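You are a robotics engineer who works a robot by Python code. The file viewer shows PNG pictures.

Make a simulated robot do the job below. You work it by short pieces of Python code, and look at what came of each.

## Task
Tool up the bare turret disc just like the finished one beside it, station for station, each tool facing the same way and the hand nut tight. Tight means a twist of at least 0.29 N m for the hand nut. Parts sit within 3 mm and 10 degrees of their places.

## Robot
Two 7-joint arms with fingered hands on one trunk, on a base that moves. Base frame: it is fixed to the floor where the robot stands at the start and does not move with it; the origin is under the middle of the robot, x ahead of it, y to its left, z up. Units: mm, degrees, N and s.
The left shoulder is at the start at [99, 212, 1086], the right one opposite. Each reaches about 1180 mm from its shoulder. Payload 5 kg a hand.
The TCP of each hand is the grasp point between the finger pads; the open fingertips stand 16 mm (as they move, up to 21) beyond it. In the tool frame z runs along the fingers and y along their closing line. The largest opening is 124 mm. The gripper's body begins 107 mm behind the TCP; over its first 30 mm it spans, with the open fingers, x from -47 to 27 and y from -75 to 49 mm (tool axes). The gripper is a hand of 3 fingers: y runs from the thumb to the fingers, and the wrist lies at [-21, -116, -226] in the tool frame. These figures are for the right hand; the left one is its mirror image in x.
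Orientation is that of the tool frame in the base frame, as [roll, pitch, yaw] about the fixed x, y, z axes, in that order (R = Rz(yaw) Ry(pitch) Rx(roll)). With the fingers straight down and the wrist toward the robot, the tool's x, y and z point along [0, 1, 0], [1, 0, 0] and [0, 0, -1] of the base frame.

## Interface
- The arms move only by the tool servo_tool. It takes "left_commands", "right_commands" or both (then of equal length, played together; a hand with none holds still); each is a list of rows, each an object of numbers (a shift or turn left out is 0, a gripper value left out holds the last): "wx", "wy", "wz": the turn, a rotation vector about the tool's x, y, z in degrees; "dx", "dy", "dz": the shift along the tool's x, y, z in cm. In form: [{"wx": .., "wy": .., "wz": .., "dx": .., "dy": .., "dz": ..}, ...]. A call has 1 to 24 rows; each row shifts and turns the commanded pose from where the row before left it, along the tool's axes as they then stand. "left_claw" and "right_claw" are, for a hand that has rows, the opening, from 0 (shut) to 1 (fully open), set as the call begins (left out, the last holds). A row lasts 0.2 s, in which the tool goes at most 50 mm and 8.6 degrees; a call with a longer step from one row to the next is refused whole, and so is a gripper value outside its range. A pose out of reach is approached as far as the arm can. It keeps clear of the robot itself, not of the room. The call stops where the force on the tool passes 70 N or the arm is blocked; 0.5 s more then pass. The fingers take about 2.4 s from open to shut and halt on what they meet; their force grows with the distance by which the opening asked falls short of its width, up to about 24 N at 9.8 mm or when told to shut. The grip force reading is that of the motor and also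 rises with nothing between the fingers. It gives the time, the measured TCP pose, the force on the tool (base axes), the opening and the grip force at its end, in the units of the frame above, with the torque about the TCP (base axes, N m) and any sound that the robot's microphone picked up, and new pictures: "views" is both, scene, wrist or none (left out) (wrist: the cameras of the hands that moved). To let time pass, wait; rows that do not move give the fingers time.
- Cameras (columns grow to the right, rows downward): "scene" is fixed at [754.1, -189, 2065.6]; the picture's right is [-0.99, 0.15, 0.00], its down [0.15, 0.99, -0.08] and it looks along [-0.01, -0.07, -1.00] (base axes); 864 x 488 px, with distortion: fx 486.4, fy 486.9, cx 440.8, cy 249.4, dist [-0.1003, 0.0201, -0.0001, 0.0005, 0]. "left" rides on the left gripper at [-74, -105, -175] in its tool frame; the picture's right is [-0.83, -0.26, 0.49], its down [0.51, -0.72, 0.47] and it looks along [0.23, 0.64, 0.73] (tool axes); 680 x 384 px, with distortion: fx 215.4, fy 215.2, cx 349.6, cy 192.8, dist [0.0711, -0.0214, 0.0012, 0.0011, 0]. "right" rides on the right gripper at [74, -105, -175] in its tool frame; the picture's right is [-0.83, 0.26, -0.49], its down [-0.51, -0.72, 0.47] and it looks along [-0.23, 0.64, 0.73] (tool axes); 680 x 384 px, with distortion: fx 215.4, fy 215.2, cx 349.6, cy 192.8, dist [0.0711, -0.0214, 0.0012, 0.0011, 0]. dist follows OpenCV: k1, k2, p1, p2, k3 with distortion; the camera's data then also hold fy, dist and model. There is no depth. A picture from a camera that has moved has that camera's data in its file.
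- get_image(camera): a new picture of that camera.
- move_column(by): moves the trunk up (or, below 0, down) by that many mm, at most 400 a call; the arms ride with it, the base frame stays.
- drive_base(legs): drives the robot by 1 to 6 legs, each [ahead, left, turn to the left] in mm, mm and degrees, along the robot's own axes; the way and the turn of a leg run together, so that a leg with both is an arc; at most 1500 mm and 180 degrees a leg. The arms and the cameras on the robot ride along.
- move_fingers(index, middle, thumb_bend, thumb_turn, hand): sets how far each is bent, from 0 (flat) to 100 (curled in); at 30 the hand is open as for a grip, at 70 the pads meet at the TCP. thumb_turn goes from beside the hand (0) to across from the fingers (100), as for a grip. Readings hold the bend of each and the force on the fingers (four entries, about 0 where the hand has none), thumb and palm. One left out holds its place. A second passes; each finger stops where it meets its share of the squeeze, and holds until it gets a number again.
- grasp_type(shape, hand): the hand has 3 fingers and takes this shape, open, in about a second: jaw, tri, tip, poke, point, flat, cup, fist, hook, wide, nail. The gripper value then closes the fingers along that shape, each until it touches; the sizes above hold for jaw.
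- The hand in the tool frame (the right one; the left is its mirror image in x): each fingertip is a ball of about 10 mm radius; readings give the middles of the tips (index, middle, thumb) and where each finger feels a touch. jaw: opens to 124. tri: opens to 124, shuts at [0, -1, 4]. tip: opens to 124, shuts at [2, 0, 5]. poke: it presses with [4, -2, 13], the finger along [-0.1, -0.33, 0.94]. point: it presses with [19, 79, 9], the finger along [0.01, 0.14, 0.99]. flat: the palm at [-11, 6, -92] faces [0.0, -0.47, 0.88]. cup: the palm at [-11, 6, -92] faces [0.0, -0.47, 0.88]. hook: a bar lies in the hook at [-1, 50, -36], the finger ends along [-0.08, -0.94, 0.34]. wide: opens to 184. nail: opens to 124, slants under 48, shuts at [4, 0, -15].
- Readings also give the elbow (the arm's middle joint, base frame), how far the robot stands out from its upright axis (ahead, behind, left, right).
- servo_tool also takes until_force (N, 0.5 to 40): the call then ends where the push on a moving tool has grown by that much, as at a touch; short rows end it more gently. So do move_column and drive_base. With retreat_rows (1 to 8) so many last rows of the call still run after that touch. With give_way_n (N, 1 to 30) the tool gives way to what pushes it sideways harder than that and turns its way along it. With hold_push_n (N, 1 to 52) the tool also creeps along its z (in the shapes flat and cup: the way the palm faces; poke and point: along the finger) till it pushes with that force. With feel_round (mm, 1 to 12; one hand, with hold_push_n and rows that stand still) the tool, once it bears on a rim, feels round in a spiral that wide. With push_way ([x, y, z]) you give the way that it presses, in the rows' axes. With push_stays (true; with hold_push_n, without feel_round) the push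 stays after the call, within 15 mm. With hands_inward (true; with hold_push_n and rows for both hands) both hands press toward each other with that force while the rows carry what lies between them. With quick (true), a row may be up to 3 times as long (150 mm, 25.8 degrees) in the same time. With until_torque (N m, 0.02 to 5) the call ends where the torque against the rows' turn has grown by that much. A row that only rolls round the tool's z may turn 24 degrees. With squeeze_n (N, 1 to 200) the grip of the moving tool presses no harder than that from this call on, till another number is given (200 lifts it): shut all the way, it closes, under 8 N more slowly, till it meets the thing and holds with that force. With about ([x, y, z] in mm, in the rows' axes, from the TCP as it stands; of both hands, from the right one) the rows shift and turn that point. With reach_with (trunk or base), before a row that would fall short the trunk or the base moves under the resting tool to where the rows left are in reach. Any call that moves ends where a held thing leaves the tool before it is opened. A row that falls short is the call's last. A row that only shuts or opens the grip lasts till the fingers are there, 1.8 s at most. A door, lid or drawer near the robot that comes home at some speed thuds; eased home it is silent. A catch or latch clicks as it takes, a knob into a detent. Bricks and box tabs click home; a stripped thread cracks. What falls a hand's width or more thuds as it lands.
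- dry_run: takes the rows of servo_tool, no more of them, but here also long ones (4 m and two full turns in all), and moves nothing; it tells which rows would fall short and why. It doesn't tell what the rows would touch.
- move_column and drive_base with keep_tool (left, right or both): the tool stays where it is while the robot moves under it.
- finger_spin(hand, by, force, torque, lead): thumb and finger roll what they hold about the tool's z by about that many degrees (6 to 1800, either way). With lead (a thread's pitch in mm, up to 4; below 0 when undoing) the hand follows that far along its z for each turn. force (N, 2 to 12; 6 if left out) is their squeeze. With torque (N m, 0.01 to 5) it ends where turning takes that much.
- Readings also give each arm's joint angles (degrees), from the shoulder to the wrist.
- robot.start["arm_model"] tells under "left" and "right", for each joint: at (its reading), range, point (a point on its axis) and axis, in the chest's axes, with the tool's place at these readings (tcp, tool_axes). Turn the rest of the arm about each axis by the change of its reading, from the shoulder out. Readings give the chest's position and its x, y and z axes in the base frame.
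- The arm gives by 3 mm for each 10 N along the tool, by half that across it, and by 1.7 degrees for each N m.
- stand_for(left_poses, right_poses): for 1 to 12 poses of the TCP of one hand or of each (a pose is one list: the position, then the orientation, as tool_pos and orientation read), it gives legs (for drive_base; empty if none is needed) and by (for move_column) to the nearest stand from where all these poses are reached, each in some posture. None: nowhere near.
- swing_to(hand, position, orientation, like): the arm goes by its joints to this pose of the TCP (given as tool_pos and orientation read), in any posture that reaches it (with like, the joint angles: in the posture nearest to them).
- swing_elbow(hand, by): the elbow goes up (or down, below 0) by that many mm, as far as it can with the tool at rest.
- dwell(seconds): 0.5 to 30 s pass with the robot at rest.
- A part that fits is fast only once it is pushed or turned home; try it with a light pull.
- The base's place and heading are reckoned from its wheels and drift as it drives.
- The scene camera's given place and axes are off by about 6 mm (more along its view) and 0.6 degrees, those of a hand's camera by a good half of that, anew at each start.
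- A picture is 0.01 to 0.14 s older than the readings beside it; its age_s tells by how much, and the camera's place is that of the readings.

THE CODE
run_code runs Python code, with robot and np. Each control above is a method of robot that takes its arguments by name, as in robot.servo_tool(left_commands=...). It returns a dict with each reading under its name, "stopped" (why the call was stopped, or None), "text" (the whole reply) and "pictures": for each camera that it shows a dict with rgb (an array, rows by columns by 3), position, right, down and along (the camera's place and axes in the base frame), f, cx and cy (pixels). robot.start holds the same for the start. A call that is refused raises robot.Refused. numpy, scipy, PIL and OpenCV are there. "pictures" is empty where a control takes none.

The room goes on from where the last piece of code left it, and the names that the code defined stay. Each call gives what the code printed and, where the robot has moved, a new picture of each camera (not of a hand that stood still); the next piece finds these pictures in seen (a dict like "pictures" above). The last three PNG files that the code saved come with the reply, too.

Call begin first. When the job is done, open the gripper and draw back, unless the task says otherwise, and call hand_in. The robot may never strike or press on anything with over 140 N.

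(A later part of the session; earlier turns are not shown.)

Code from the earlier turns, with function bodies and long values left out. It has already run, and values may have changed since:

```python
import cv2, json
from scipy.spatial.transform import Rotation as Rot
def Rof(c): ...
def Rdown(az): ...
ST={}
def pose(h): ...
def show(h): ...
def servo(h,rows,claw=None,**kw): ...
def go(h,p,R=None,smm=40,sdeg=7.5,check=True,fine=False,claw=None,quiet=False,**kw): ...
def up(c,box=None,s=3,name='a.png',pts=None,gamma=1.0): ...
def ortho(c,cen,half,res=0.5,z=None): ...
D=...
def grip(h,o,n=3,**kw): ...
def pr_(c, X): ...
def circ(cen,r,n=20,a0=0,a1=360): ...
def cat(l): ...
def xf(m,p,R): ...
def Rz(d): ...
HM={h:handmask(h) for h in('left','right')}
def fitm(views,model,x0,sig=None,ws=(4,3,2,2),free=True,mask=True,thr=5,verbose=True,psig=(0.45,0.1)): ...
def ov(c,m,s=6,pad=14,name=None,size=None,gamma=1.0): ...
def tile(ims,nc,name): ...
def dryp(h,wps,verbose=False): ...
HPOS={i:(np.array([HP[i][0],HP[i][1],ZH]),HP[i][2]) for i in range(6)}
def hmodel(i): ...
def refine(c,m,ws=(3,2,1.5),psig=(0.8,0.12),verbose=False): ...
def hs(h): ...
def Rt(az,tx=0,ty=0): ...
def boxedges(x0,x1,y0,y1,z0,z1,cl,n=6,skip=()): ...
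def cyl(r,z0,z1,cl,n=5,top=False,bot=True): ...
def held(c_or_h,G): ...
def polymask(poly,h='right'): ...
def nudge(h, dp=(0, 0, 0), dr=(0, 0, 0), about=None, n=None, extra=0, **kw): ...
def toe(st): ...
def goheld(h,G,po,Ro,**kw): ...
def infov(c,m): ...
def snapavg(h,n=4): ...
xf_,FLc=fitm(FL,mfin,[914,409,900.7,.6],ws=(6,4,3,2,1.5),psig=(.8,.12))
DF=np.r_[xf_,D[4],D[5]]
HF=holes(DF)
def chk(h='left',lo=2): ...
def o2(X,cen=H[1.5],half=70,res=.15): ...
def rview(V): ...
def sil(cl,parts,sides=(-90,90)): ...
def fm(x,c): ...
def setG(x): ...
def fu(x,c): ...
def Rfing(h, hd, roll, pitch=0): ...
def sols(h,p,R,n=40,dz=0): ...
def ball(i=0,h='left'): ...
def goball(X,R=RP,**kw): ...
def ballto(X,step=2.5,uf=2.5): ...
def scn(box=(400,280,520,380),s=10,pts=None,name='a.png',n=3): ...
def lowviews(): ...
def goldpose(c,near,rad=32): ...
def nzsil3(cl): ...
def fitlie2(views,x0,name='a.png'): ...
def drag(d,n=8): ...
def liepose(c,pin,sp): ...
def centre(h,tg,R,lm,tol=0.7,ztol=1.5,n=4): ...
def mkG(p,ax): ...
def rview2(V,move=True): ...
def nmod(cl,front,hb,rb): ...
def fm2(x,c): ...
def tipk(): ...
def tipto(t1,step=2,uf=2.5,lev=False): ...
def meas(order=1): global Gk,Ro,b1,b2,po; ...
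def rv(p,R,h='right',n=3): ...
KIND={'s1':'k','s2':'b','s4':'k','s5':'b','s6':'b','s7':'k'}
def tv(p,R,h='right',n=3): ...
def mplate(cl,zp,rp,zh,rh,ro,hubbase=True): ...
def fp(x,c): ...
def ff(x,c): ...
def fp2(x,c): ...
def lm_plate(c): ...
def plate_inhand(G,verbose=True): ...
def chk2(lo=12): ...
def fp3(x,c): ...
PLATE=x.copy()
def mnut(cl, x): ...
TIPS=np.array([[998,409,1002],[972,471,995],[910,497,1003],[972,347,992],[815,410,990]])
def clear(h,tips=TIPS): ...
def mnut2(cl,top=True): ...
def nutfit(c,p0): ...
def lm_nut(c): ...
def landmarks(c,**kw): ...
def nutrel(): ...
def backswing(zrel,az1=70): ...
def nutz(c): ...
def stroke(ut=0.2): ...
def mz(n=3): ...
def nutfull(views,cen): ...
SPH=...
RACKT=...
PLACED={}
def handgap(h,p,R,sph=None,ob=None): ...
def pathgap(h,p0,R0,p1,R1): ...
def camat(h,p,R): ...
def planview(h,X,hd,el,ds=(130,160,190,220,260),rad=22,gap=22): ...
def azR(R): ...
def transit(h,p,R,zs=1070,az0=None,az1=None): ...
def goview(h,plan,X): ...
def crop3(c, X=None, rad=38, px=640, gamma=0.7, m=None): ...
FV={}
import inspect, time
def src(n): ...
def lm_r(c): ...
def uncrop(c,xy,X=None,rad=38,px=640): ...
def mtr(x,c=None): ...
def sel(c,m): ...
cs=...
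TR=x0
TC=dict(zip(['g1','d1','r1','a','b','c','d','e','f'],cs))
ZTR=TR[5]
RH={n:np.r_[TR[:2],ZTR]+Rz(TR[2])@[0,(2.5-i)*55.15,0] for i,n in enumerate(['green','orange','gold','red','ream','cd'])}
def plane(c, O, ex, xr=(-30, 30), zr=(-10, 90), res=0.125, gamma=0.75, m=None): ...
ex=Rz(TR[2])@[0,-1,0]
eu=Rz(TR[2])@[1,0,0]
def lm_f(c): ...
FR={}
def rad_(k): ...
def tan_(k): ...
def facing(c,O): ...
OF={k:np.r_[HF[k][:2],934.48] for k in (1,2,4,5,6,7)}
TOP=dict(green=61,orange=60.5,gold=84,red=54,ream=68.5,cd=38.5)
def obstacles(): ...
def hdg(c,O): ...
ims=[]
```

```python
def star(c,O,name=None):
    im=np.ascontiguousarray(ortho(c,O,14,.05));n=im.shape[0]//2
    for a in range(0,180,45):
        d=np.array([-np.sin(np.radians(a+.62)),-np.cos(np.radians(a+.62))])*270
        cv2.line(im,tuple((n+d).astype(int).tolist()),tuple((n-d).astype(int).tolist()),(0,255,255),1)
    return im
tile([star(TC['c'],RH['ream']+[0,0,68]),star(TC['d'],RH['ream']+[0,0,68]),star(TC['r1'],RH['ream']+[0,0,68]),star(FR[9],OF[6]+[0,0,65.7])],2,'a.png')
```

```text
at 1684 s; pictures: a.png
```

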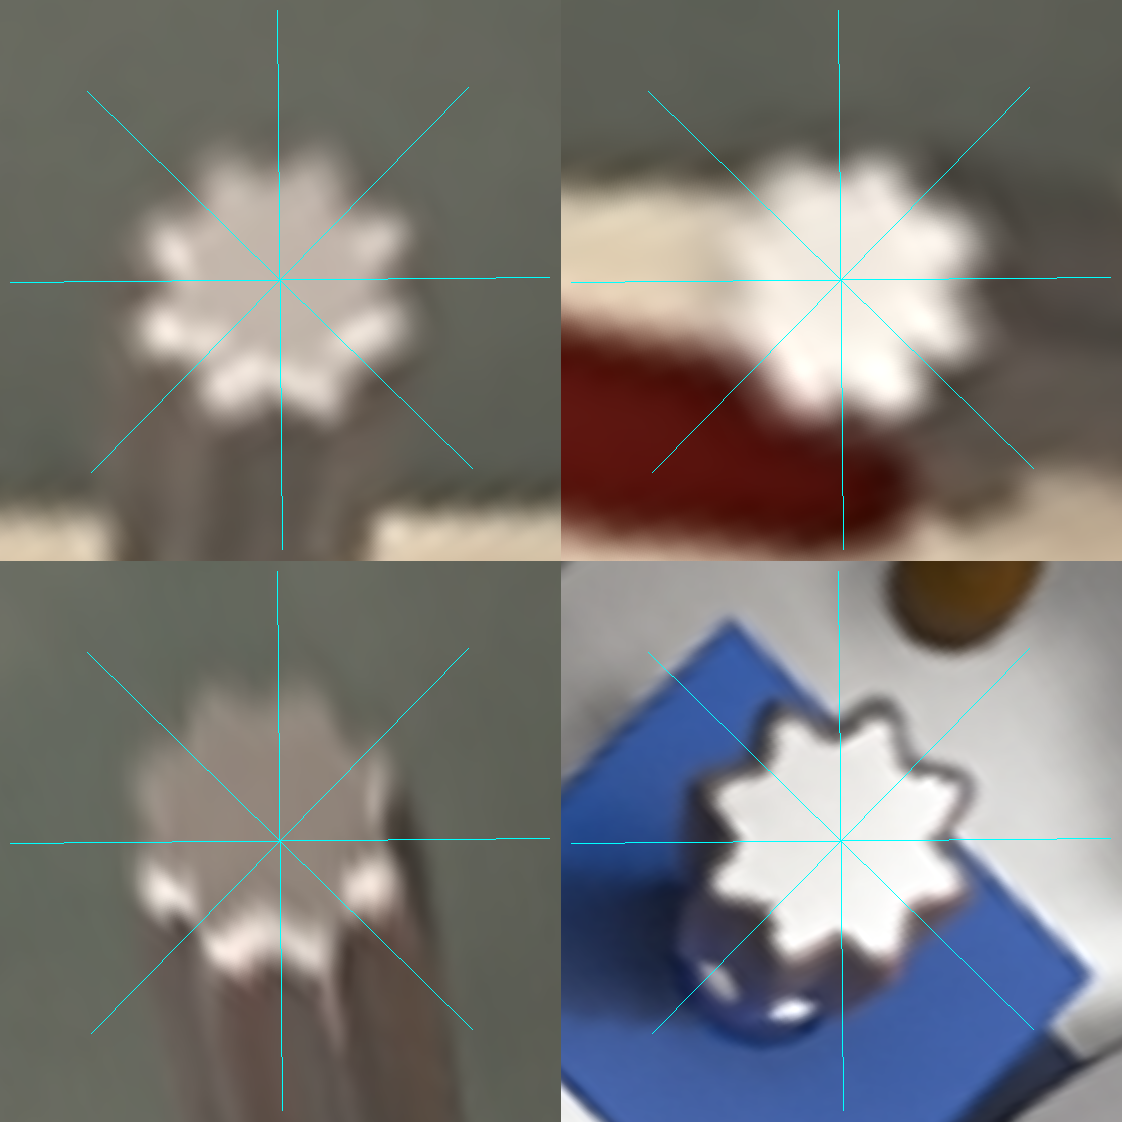

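```python
h='right'
transit(h,(935,-180,1040),Rdown(0.6))
for o in (0.3,0.2,0.1,0.04):
    grip(h,o,n=3);print(ST[h+'_opening'],ST[h+'_fingertips'])
grip(h,0.27,n=3)
HT={k:HPOS['s%d'%k][0].copy() for k in (1,2,4,5,6,7)}
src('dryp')
for n,k,a0,a1 in [('red',1,0,-90),('green',4,0,45),('orange',7,0,0),('ream',6,0,45),('ream',6,0,135),('gold',5,0,90),('cd',2,45,0)]:
    w=[(np.r_[RH[n][:2],1000],Rdown(a0)),(RH[n]+[0,0,25],Rdown(a0)),(np.r_[RH[n][:2],1030],Rdown(a0)),(np.r_[HT[k][:2],1030],Rdown(a1)),(HT[k]+[0,0,22],Rdown(a1))]
    print(n,a0,a1,dryp(h,w)[:260])
```

```text
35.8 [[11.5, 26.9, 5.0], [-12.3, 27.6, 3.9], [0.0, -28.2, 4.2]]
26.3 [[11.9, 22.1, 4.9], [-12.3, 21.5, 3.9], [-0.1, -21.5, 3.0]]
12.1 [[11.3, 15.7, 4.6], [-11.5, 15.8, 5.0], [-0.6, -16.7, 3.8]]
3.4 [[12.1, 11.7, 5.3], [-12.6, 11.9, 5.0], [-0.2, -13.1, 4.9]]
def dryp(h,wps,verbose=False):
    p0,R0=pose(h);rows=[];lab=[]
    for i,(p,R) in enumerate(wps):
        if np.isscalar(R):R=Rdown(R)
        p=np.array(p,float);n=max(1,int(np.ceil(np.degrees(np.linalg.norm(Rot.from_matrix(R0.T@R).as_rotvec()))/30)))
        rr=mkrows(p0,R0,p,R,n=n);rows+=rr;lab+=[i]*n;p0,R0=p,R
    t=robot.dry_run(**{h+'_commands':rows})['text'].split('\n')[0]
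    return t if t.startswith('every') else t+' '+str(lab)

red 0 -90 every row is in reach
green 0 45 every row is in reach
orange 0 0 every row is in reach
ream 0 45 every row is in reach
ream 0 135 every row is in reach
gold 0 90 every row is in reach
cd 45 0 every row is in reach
at 1694 s; pictures: scene, right
```

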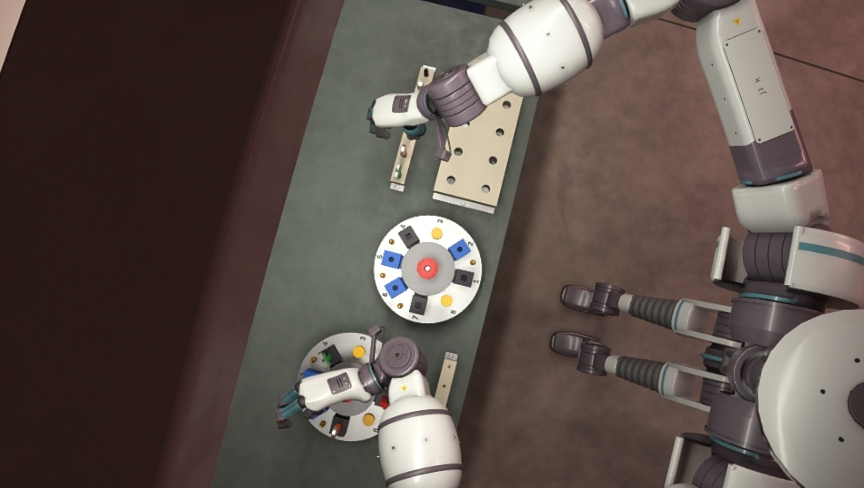

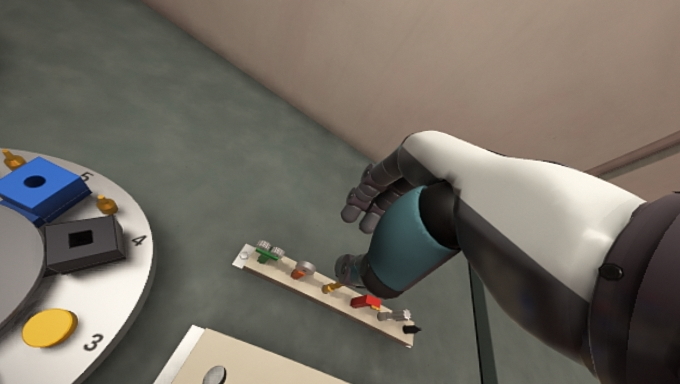

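```python
GONE=set();YAW=TR[2]-90
def lm_t(c,skip=()):
    m=mtr(TR);k=sel(c,m)
    # drop rack edges that a standing tool hides
    for n in RACKT:
        a=pr_(c,np.array([RH[n],RH[n]+[0,0,TOP[n]]]));uv=pr_(c,m[0]);d=a[1]-a[0];t=np.clip(((uv-a[0])@d)/(d@d),0,1)
        sc=215/np.linalg.norm(RH[n]-c['position'])
        k&=np.linalg.norm(uv-a[0]-t[:,None]*d,axis=1)>(11*sc+2+(12*sc*(t>.5) if n in('green','orange','red') else 0))
    l=[(m[0][k],m[1][k]),lm_r(c)]+[infov(c,circ(RH[n],7,14)) for n in GONE if n not in skip]
    return cat(l)
def reach_tool(n,az,zt,op=0.28,dy=0.):
    h='right';R=Rdown(az);tg=RH[n]+[0,0,zt]-R@[-0.3,dy,0]
    top=np.r_[tg[:2],ZTR+TOP[n]+24]
    p0,R0=pose(h);hi=np.r_[tg[:2],max(985,top[2])]
    transit(h,hi+[0,0,15],R,zs=1050);grip(h,op,n=2)
    go(h,top,R,smm=15,quiet=True)
    e=centre(h,top,R,lm_t,tol=1.2,ztol=3,n=3)
    d=tg-e['pose'][0];r=nudge(h,d*[.7,.7,1],n=int(abs(d[2])/4)+1,until_force=3)
    if r['stopped']:show(h);raise RuntimeError('touched on the way down')
    e=centre(h,tg,R,lm_t,tol=.7,ztol=.8,n=4);show(h)
    return e
e=reach_tool('green',TR[2],45.8)
tile([up(e,(200,100,440,340),4,None,pr_(e,lm_t(e)[0]))],1,'a.png')
```

```text
err [-2.36 -1.48  2.08] (37, 0.06)
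  err [-0.85  0.02 -0.38] (36, 0.06)
  err [-0.08 -0.71  0.74] (39, 0.05)
  err [-0.65  0.43  0.43] (39, 0.05)
  err [ 0.85 -0.39  0.14] (38, 0.05)
  err [ 0.85 -0.43  0.12] (38, 0.06)
right p=[ 933.4 -118.3  913.2] az=0.5 z=[ 0.01 -0.01 -1.  ] F=[-0.2 -0.1 -0.1] M=[-0.02 -0.01 -0.02] open=34.7 gf=0.0 elbow=[ 536. -422. 1324.] q=[123, 50, -122, 101, 52, -46, 73] t=1704.6 stop=None
at 1705 s; pictures: scene, right, a.png
```

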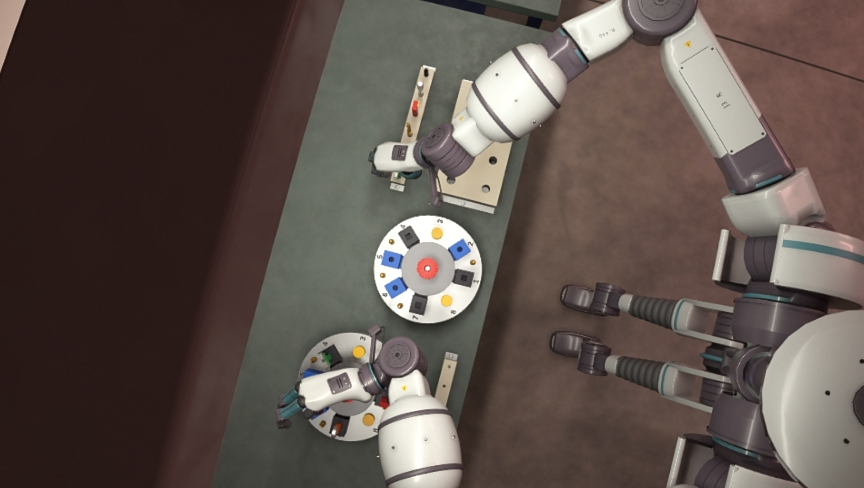

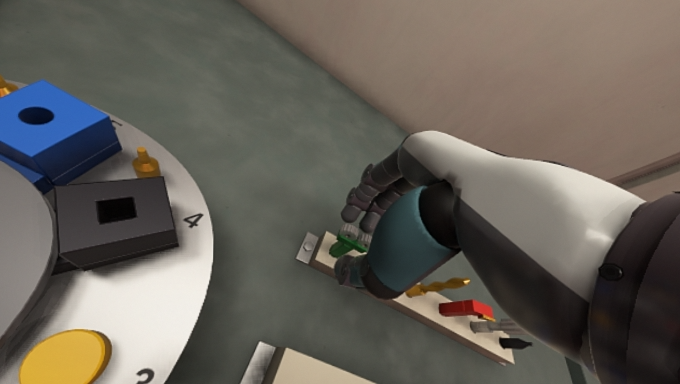

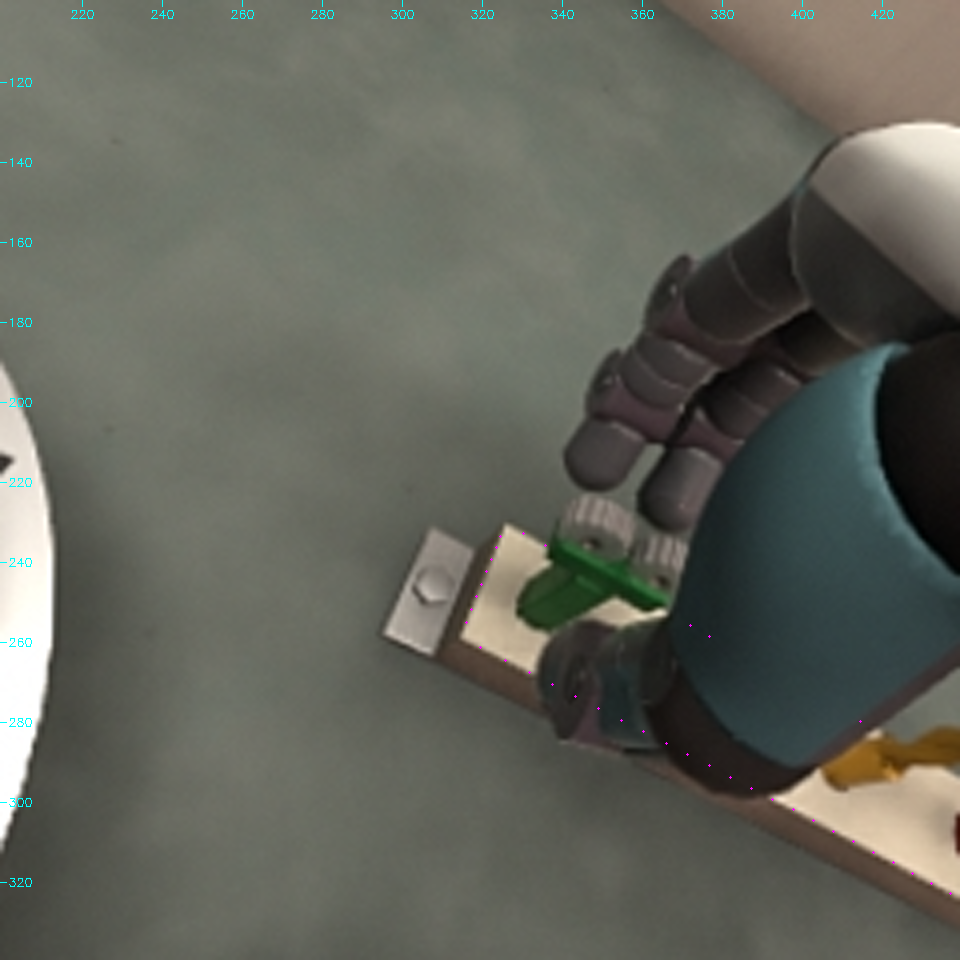

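```python
_lmt=lm_t
def lm_t(c,skip=()):
    m=landmarks(c);d=np.linalg.norm(m[0]-c['position'],axis=1)<330
    return cat([_lmt(c,skip),(m[0][d],m[1][d])])
c=snapavg(h,3);e=refine(c,lm_t(c),verbose=True);print(e['pose'][0],RH['green']+[0,0,45.8])
def tmod(n,cl,zb=0,bot=False):
    if n in('green','orange','red'):
        l=[boxedges(-6,6,-6,6,zb,35,cl,n=8,skip=[(a,s,1) for a in(0,1) for s in(0,1)]+([] if bot else [(a,s,0) for a in(0,1) for s in(0,1)]))]
        if n=='green':l.append(boxedges(-15.7,15.7,-6,6,36.7,46,cl,n=5))
    else:l=[cyl(6,zb,22,cl,n=8,bot=bot)]
    return cat(l)
Rr=Rz(YAW);m=xf(tmod('green',Rr.T@(e['position']-RH['green'])),RH['green'],Rr)
ov(e,m,12,size=70,name='a.png',gamma=.7)
```

```text
refine d [0.74 0.24 0.22 0.08 0.05 0.03] sd [0.1  0.1  0.2  0.05 0.1  0.03] (144, 0.12)
[ 934.41 -118.55  912.  ] [ 935.29 -119.49  911.65]
at 1705 s; pictures: scene, a.png
```

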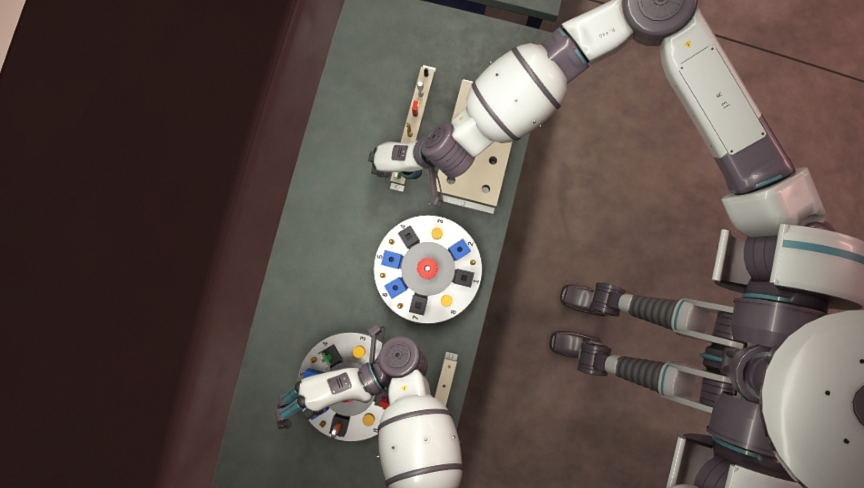

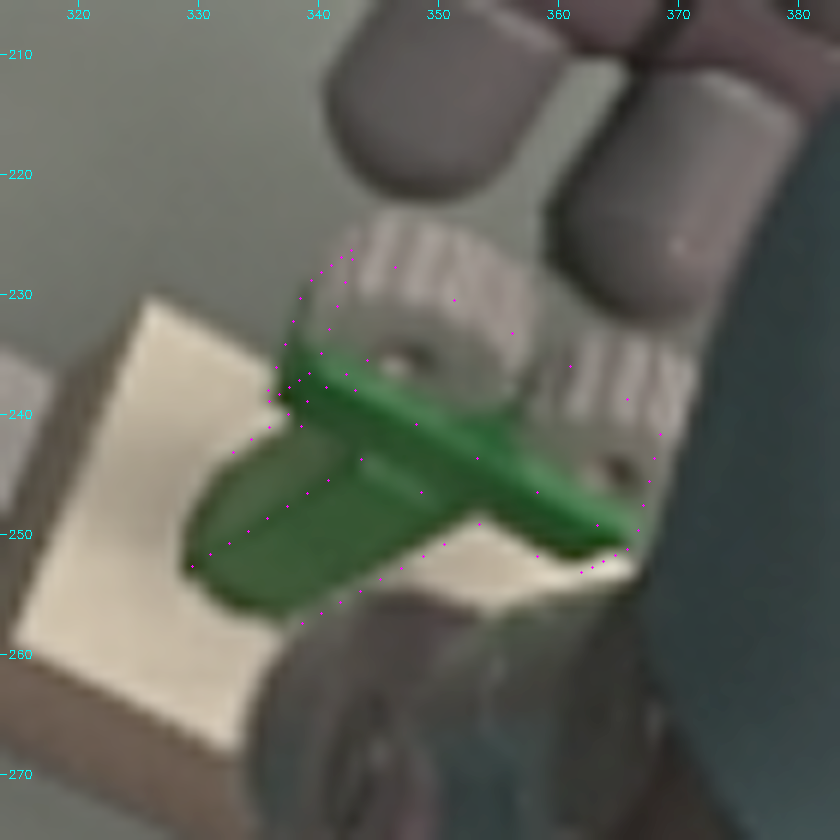

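```python
nudge(h,(0.8,-0.6,-0.3),extra=1)
grip(h,0.0,n=5,squeeze_n=16);show(h);hs(h)
c=snapavg(h,3);e0=refine(c,lm_t(c),verbose=True);print(e0['pose'][0])
G=(e0['pose'][1].T@(RH['green']-e0['pose'][0]),e0['pose'][1].T@Rr);print(G[0].round(2))
r=servo(h,[{'dz':-0.2}]*5,until_force=8);show(h);hs(h)
c1=snapavg(h,3)
def tv_(c,G,n,zb=0,bot=False,s=12,size=70):
    po,Ro=held(c,G);return ov(c,xf(tmod(n,Ro.T@(c['position']-po),zb,bot),po,Ro),s,size=size,gamma=.7)
tile([tv_(e0,G,'green'),tv_(c1,G,'green')],2,'a.png')
```

```text
right p=[ 936.3 -119.   911.1] az=0.5 z=[ 0.01 -0.01 -1.  ] F=[0.6 0.3 0.4] M=[-0.01  0.01  0.  ] open=6.5 gf=15.9 elbow=[ 536. -422. 1324.] q=[123, 50, -122, 101, 52, -46, 73] t=1708.0 stop=None
  fingers [8.1, 8.1, 0.1, 0.0, 15.3, 0.0] [[11.9, 11.8, 5.4], [-12.8, 10.4, 4.8], [0.3, -15.6, 2.9]] [[12.3, 3.6, 5.7], [-12.3, 3.5, 5.0], [0.5, -8.3, 2.9]] | []
refine d [ 0.53 -0.27 -0.23  0.12  0.05  0.06] sd [0.1  0.1  0.2  0.06 0.1  0.03] (142, 0.14)
[ 935.92 -119.44  911.66]
[ 0.16 -0.9  45.8 ]
right p=[ 936.  -120.5  922.8] az=0.5 z=[ 0.01 -0.01 -1.  ] F=[-0.   0.5 -1.7] M=[-0.04  0.03 -0.01] open=6.5 gf=16.2 elbow=[ 528. -427. 1328.] q=[124, 50, -122, 101, 53, -47, 72] t=1710.0 stop=None
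  fingers [7.9, 7.6, 0.0, 0.0, 15.4, 0.0] [[11.9, 11.8, 5.4], [-12.8, 10.4, 4.8], [0.3, -15.6, 2.9]] [[12.4, 4.2, 4.9], [-11.7, 3.8, 4.9], [0.1, -8.0, 2.4]] | []
at 1711 s; pictures: scene, right, a.png
```

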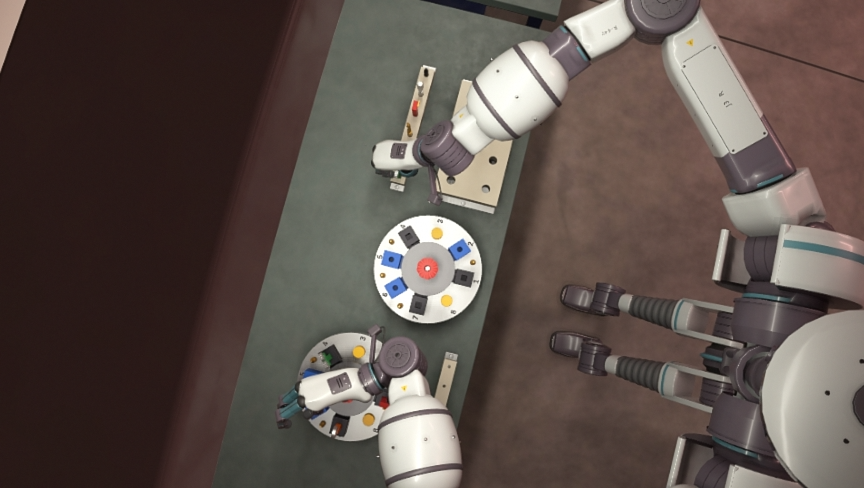

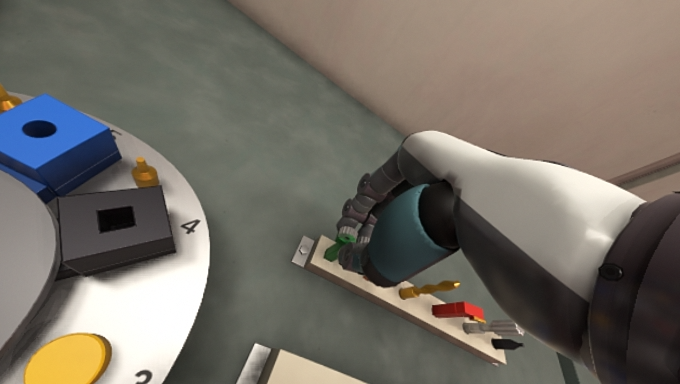

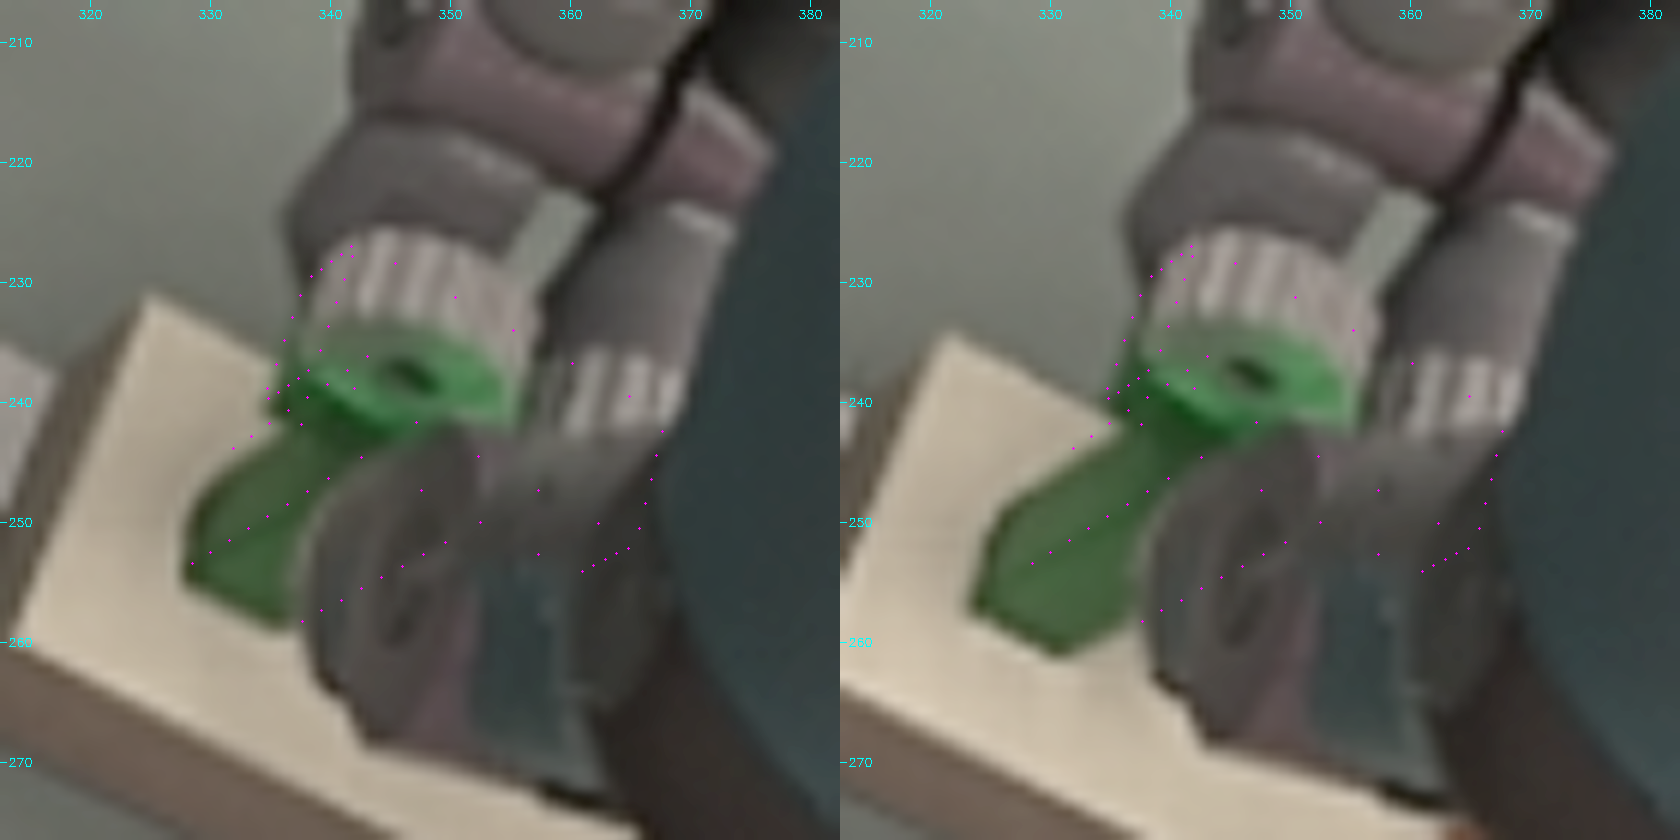

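```python
r=servo(h,[{'dz':-0.3}]*9,until_force=8);show(h);hs(h)
RACKT.pop('green');GONE.add('green')
p,R=pose(h);go(h,np.r_[p[:2],1030],smm=15,quiet=True);show(h)
c2=snapavg(h,3);tile([tv_(c2,G,'green',-22,True)],1,'a.png')
print(SPH.round(0).tolist());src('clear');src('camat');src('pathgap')
```

```text
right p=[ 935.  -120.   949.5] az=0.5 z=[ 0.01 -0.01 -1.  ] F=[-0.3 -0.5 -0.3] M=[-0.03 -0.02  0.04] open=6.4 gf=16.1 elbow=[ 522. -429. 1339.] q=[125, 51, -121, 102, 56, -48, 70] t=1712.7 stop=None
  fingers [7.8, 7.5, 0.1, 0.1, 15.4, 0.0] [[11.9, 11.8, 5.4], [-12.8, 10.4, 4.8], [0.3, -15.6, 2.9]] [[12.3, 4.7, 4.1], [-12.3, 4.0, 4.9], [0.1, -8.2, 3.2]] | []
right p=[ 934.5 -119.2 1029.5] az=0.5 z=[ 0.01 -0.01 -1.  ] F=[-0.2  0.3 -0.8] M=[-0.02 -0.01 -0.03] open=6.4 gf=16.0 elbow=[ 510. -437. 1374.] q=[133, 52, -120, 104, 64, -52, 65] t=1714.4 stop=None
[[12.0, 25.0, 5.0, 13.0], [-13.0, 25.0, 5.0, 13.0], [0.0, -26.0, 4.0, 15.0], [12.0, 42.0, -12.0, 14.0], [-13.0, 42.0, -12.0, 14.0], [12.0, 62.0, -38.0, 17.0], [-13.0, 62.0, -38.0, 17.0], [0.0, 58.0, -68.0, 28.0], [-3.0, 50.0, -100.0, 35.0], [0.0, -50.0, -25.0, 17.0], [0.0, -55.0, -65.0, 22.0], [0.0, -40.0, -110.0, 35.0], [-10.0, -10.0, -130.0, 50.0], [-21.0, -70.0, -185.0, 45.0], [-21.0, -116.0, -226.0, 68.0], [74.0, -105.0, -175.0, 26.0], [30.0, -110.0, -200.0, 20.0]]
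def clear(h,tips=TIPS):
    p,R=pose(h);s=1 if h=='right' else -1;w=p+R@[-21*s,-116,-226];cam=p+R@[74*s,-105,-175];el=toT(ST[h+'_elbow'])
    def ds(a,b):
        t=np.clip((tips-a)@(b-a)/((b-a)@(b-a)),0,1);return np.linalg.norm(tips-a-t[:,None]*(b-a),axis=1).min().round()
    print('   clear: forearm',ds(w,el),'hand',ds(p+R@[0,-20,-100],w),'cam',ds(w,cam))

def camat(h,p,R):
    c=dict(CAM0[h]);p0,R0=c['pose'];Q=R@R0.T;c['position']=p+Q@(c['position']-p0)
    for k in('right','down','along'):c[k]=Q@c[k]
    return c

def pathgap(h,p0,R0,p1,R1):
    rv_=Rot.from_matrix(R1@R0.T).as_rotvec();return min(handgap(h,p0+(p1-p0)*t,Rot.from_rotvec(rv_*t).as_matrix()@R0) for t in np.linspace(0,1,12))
at 1715 s; pictures: scene, right, a.png
```

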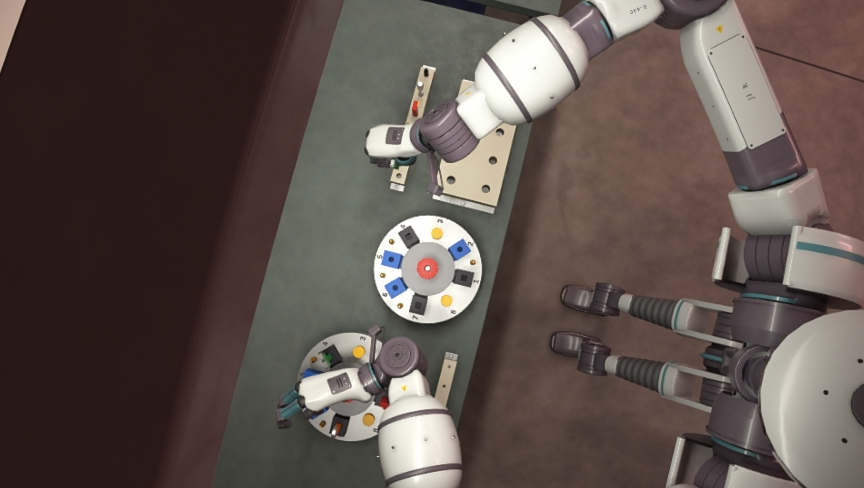

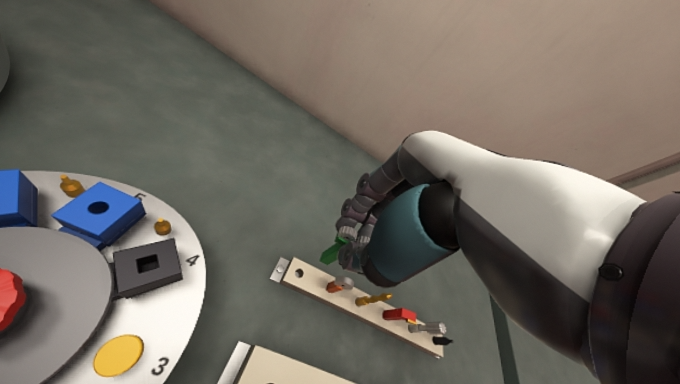

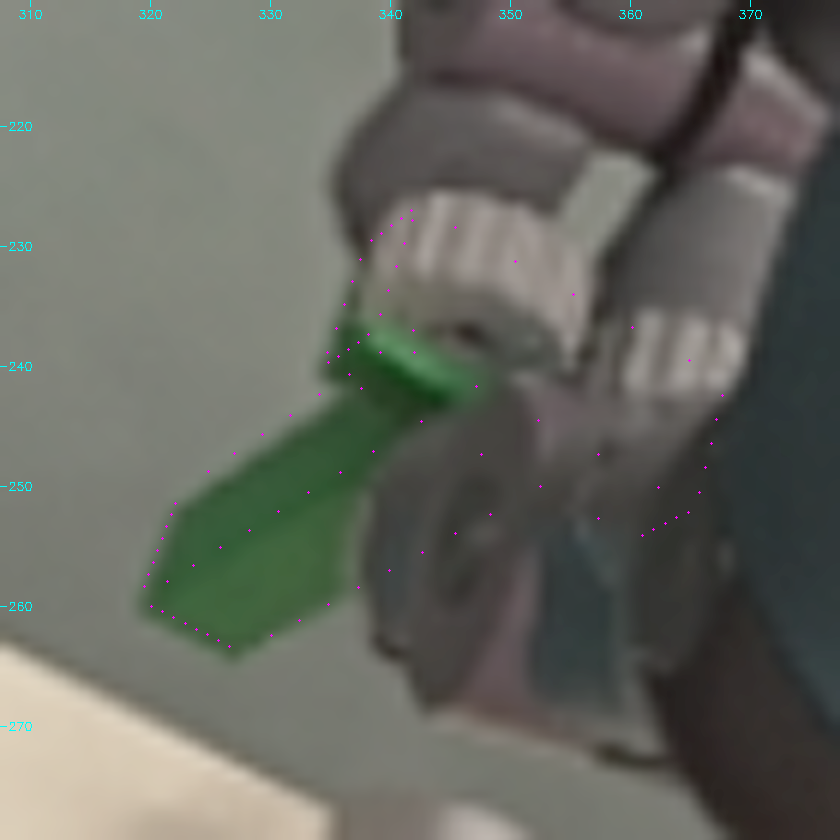

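```python
def sphw(h,p,R):
    X=(SPH[:,:3]*[1 if h=='right' else -1,1,1])@R.T+p;return np.c_[X,SPH[:,3]]
def hh(A,B):return (np.linalg.norm(A[:,None,:3]-B[None,:,:3],axis=-1)-A[:,None,3]-B[None,:,3]).min()
def plan_left(X,pR,RR,hds,els=(30,38),ds=(150,180,210),rad=36,gap=24,hgap=45):
    B=np.vstack([sphw('right',pR+[0,0,dz],RR) for dz in(-25,0,40,80)]);out=[]
    for hd in hds:
        for el in els:
            for d in ds:
                pl=[o for o in planview('left',X,hd,el,ds=(d,),rad=rad,gap=gap) if hh(sphw('left',o[4],Rt(*o[1:4])),B)>hgap]
                if pl:out+=[(o[0]+d/60+el/20,)+o[1:]+(hd,el) for o in pl[:2]];break
    return sorted(out,key=lambda o:o[0])
t=time.time()
X=HT[4]+[0,0,18];pl=plan_left(X,HT[4]+[0,0,72],Rdown(46),(70,85,100))
print(time.time()-t,[(o[1:4],o[4].round(0),o[5:]) for o in pl[:6]])
```

```text
3.3954575061798096 [((-50, -30, 0), array([1006.,  119.,  959.]), (49, 210, 100, 30)), ((-60, -20, 0), array([1024.,   93.,  954.]), (48, 210, 85, 38)), ((-40, -10, 0), array([987., 162., 928.]), (27, 210, 100, 38)), ((-80, -30, 0), array([1033.,   37.,  959.]), (49, 210, 70, 30)), ((-60, -10, 0), array([1012.,  115.,  928.]), (27, 210, 85, 38)), ((-70, -10, 0), array([1038.,   84.,  928.]), (27, 210, 70, 38))]
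at 1715 s; pictures: none, as the robot has not moved
```

```python
TIPS[:]=[[998,409,1017],[972,471,1002],[910,497,994],[972,347,995],[815,410,988]]
cl=goview('left',pl,X);show('left')
ZB=-22.5
def tipP(G,c='right'):po,Ro=held(c,G);return po+Ro@[0,0,ZB]
YT={k:HPOS['s%d'%k][1]+180 for k in HT}   # outward heading of each holder
Rtar=Rz(YT[4])
goheld(h,G,HT[4]+[0,0,60],Rtar,smm=20,quiet=True)
goheld(h,G,HT[4]+[0,0,-ZB+9],Rtar,smm=12)
a=snapavg('right',3);b=snapavg('left',3)
print(hh(sphw('left',*pose('left')),sphw('right',*pose('right'))))
tile([tv_(a,G,'green',ZB,True,s=10,size=90),ov(b,xf(tmod('green',held(a,G)[1].T@(b['position']-held(a,G)[0]),ZB,True),*held(a,G)),7,size=128,gamma=.7)],2,'a.png')
```

```text
clear: forearm 143.0 hand 137.0 cam 143.0
left p=[1005.6  119.1  957.8] az=-50.1 z=[ 0.32 -0.38 -0.87] F=[-0.1 -0.2  0.1] M=[ 0.01 -0.02  0.02] open=29.6 gf=0.0 elbow=[ 600.  584. 1270.] q=[112, 34, -113, 85, 14, 0, 78] t=1720.7 stop=None
right p=[ 867.4   28.4 1012.6] az=46.3 z=[ 0.01  0.   -1.  ] F=[-0.6  0.1 -0.6] M=[0.01 0.03 0.01] open=6.6 gf=15.8 elbow=[ 541. -407. 1365.] q=[129, 47, -117, 107, 84, -36, 18] t=1724.1 stop=None
49.573119366075105
at 1725 s; pictures: scene, right, left, a.png
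```

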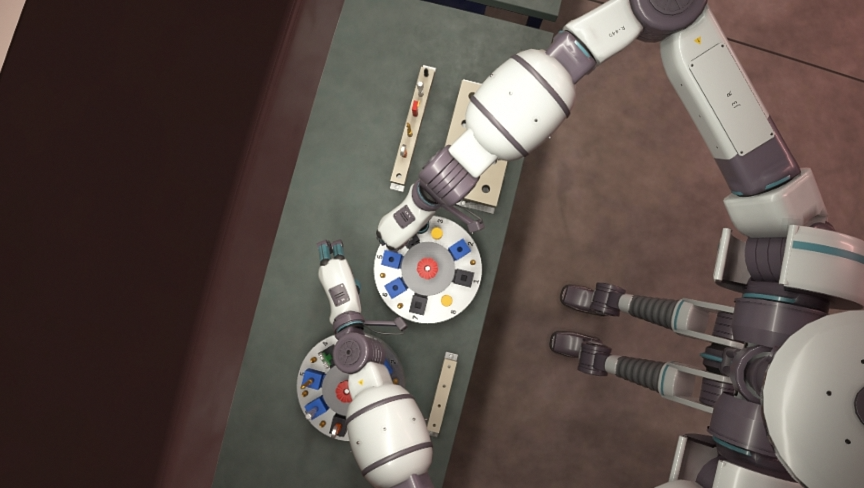

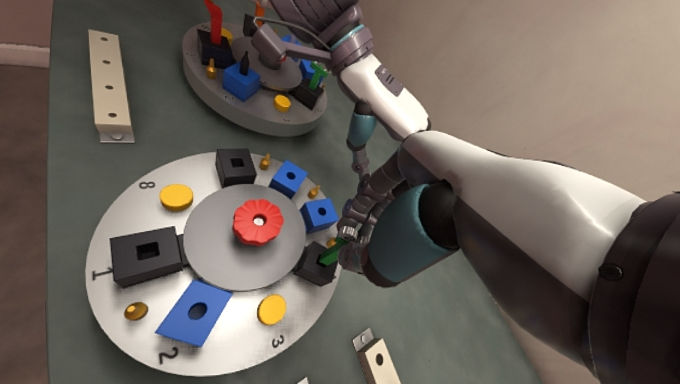

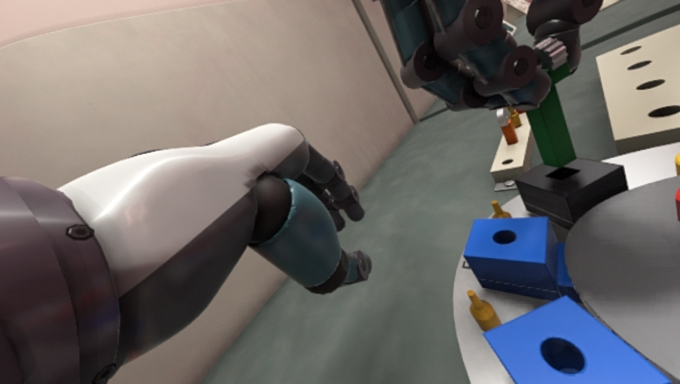

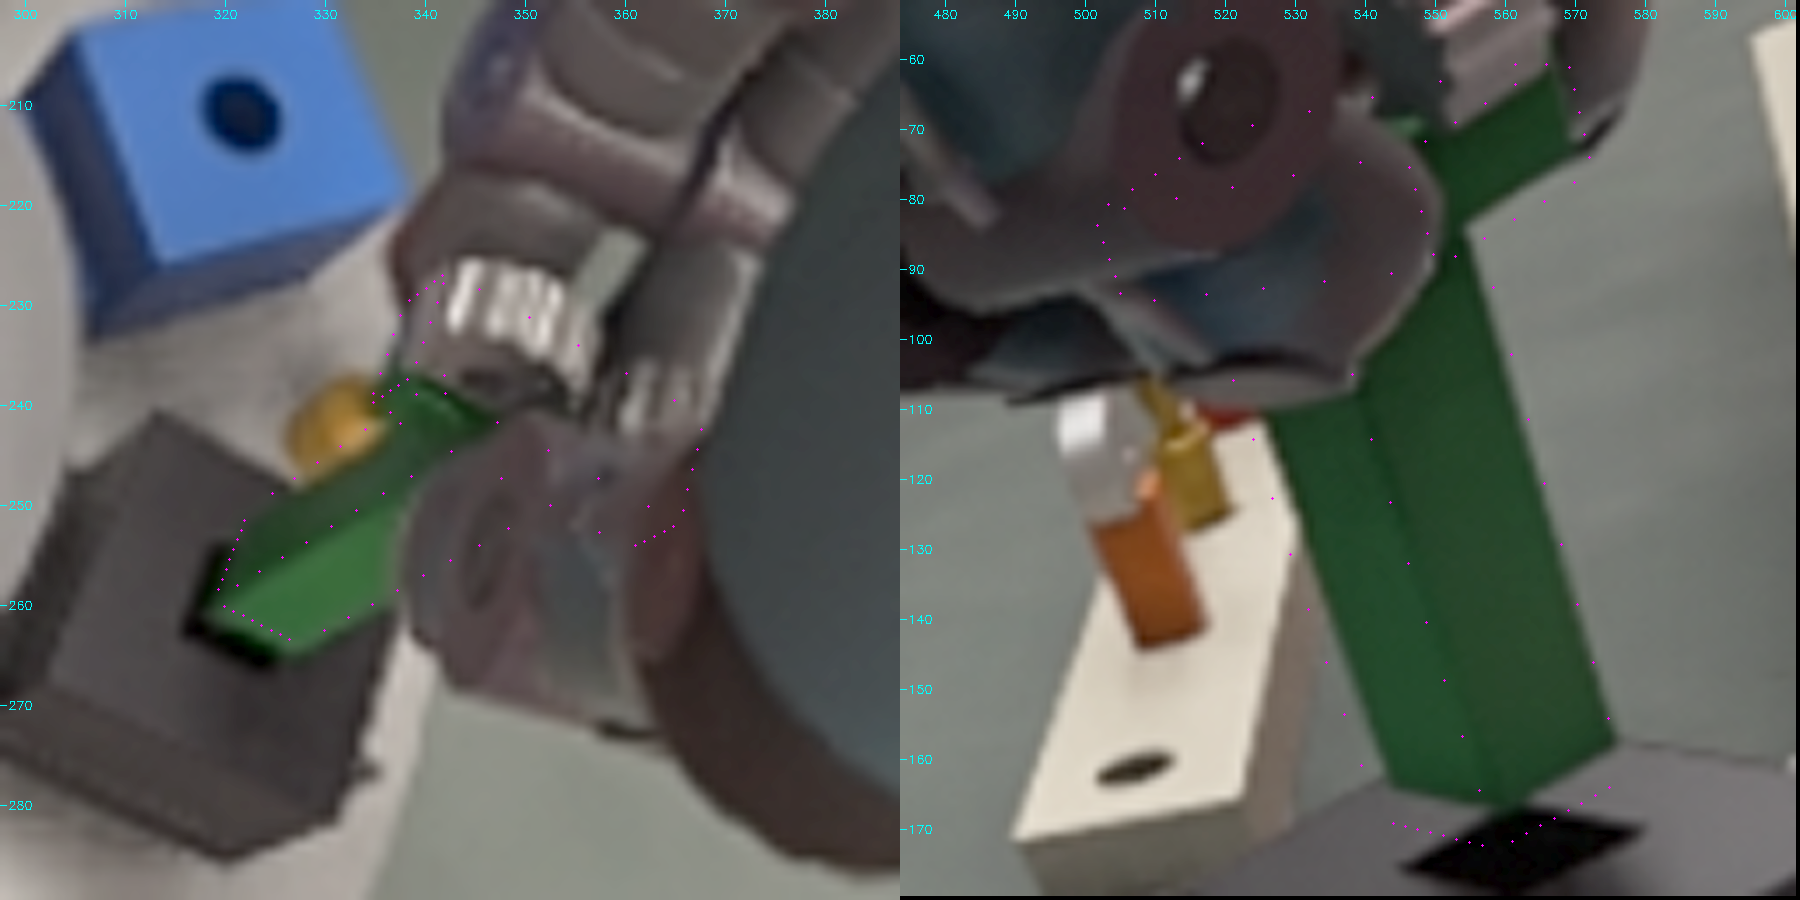

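```python
def spheremask(c,S,grow=2):
    m=np.zeros((384,680),np.uint8)
    for s in S:
        d=s[:3]-c['position'];L=np.linalg.norm(d)
        if d@c['along']<25:continue
        e1=np.cross(d,[0,0,1.]);e1/=np.linalg.norm(e1);e2=np.cross(d/L,e1);t=np.linspace(0,6.283,16)[:,None]
        Pp=s[:3]+(s[3]+grow)*(np.cos(t)*e1+np.sin(t)*e2);Y=(Pp-c['position'])@Rof(c).T
        if (Y[:,2]<20).any() or (np.abs(Y[:,0])>2.2*Y[:,2]).any() or (np.abs(Y[:,1])>1.6*Y[:,2]).any():continue
        cv2.fillConvexPoly(m,cv2.convexHull(pr_(c,Pp).astype(np.int32)),1)
    return m>0
def toolmask(c,po,Ro,z0,z1,r=9):
    m=np.zeros((384,680),np.uint8);pts=np.array([[x,y,z] for x in(-r,r) for y in(-r,r) for z in(z0,z1)])@Ro.T+po
    if ((pts-c['position'])@c['along']).min()>20:cv2.fillConvexPoly(m,cv2.convexHull(pr_(c,pts).astype(np.int32)),1)
    return m>0
TH2=polymask([(336,252),(340,244),(348,238),(372,232),(420,200),(470,330),(340,300),(336,268)])
STN=dict(red=1,cd=2,green=4,gold=5,ream=6,orange=7)
def pmask(c):
    m=np.zeros((384,680),bool)
    for n in PLACED:m|=toolmask(c,HT[STN[n]],np.eye(3),-1,TOP[n],8)
    return m
def shank(n,cl,w,zt):
    if n in('green','orange','red'):
        return boxedges(-w,w,-w,w,ZB,zt,cl,n=9,skip=[(a,s,1) for a in(0,1) for s in(0,1)])
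    return cyl(w,ZB,zt,cl,n=9,bot=True)
def look(G,n,zt=(25,10),w=6.,sig=(1.5,1.5,1,2,2,2,.01),name='a.png',left=True,ws=(4,3,2,1.5),nav=2):
    a=snapavg('right',nav);po,Ro=held(a,G);a['mask']=HM['right']|toolmask(a,po,Ro,ZB-2,60)|pmask(a)
    a=refine(a,landmarks(a));vs=[a];a['mask']=TH2;po,Ro=held(a,G)
    if left:
        b=snapavg('left',nav);b['mask']=HM['left']|toolmask(b,po,Ro,ZB-2,60)|spheremask(b,sphw('right',*a['pose'])[:9])|pmask(b)
        b=refine(b,landmarks(b));b['mask']=HM['left'];vs.append(b)
    tp=po+Ro@[0,0,ZB]
    def PP(x):
        R=Rot.from_rotvec(np.radians(x[3:6])).as_matrix()@Ro;return tp+x[:3]-R@[0,0,ZB],R
    def mod(x,c):return xf(shank(n,Ro.T@(vs[c['h']=='left']['position']-po),w+x[6],zt[c['h']=='left']),*PP(x))
    x,_=fitm(vs,mod,np.zeros(7),sig=sig,free=False,mask='own',ws=ws,thr=4)
    p1,R1=PP(x);p,R=a['pose'];G1=(R.T@(p1-p),R.T@R1);st=STN[n]
    err=HT[st]-(p1+R1@[0,0,ZB]);dr=np.degrees(Rot.from_matrix(Rtar@R1.T).as_rotvec())
    print('  q',[c['q'] for c in vs],'hole-tip',err.round(2),'rot',dr.round(2),'G',G1[0].round(2))
    if name:tile([crop3(c,tp+[0,0,12],rad=32,px=800,m=cat([mod(x,c),xf(hmodel('s%d'%st),HT[st],Rz(HPOS['s%d'%st][1]))])) for c in vs],2,name)
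    return G1,err,dr,vs
G1,err,dr,vs=look(G,'green',sig=(2,2,2,2,2,2,.5),ws=(5,4,3,2,1.5))
```

```text
fit [-1.78 -1.45  1.35 -0.48  1.21  0.26 -0.38] sd [0.14 0.22 0.19 0.59 0.47 1.26 0.05] n 76 med|r| 0.15
  q [(338, 0.17), (136, 0.19)] hole-tip [ 1.21  0.09 -9.81] rot [ 0.54 -1.03 -0.26] G [ 0.22 -2.71 44.44]
at 1726 s; pictures: scene, a.png
```

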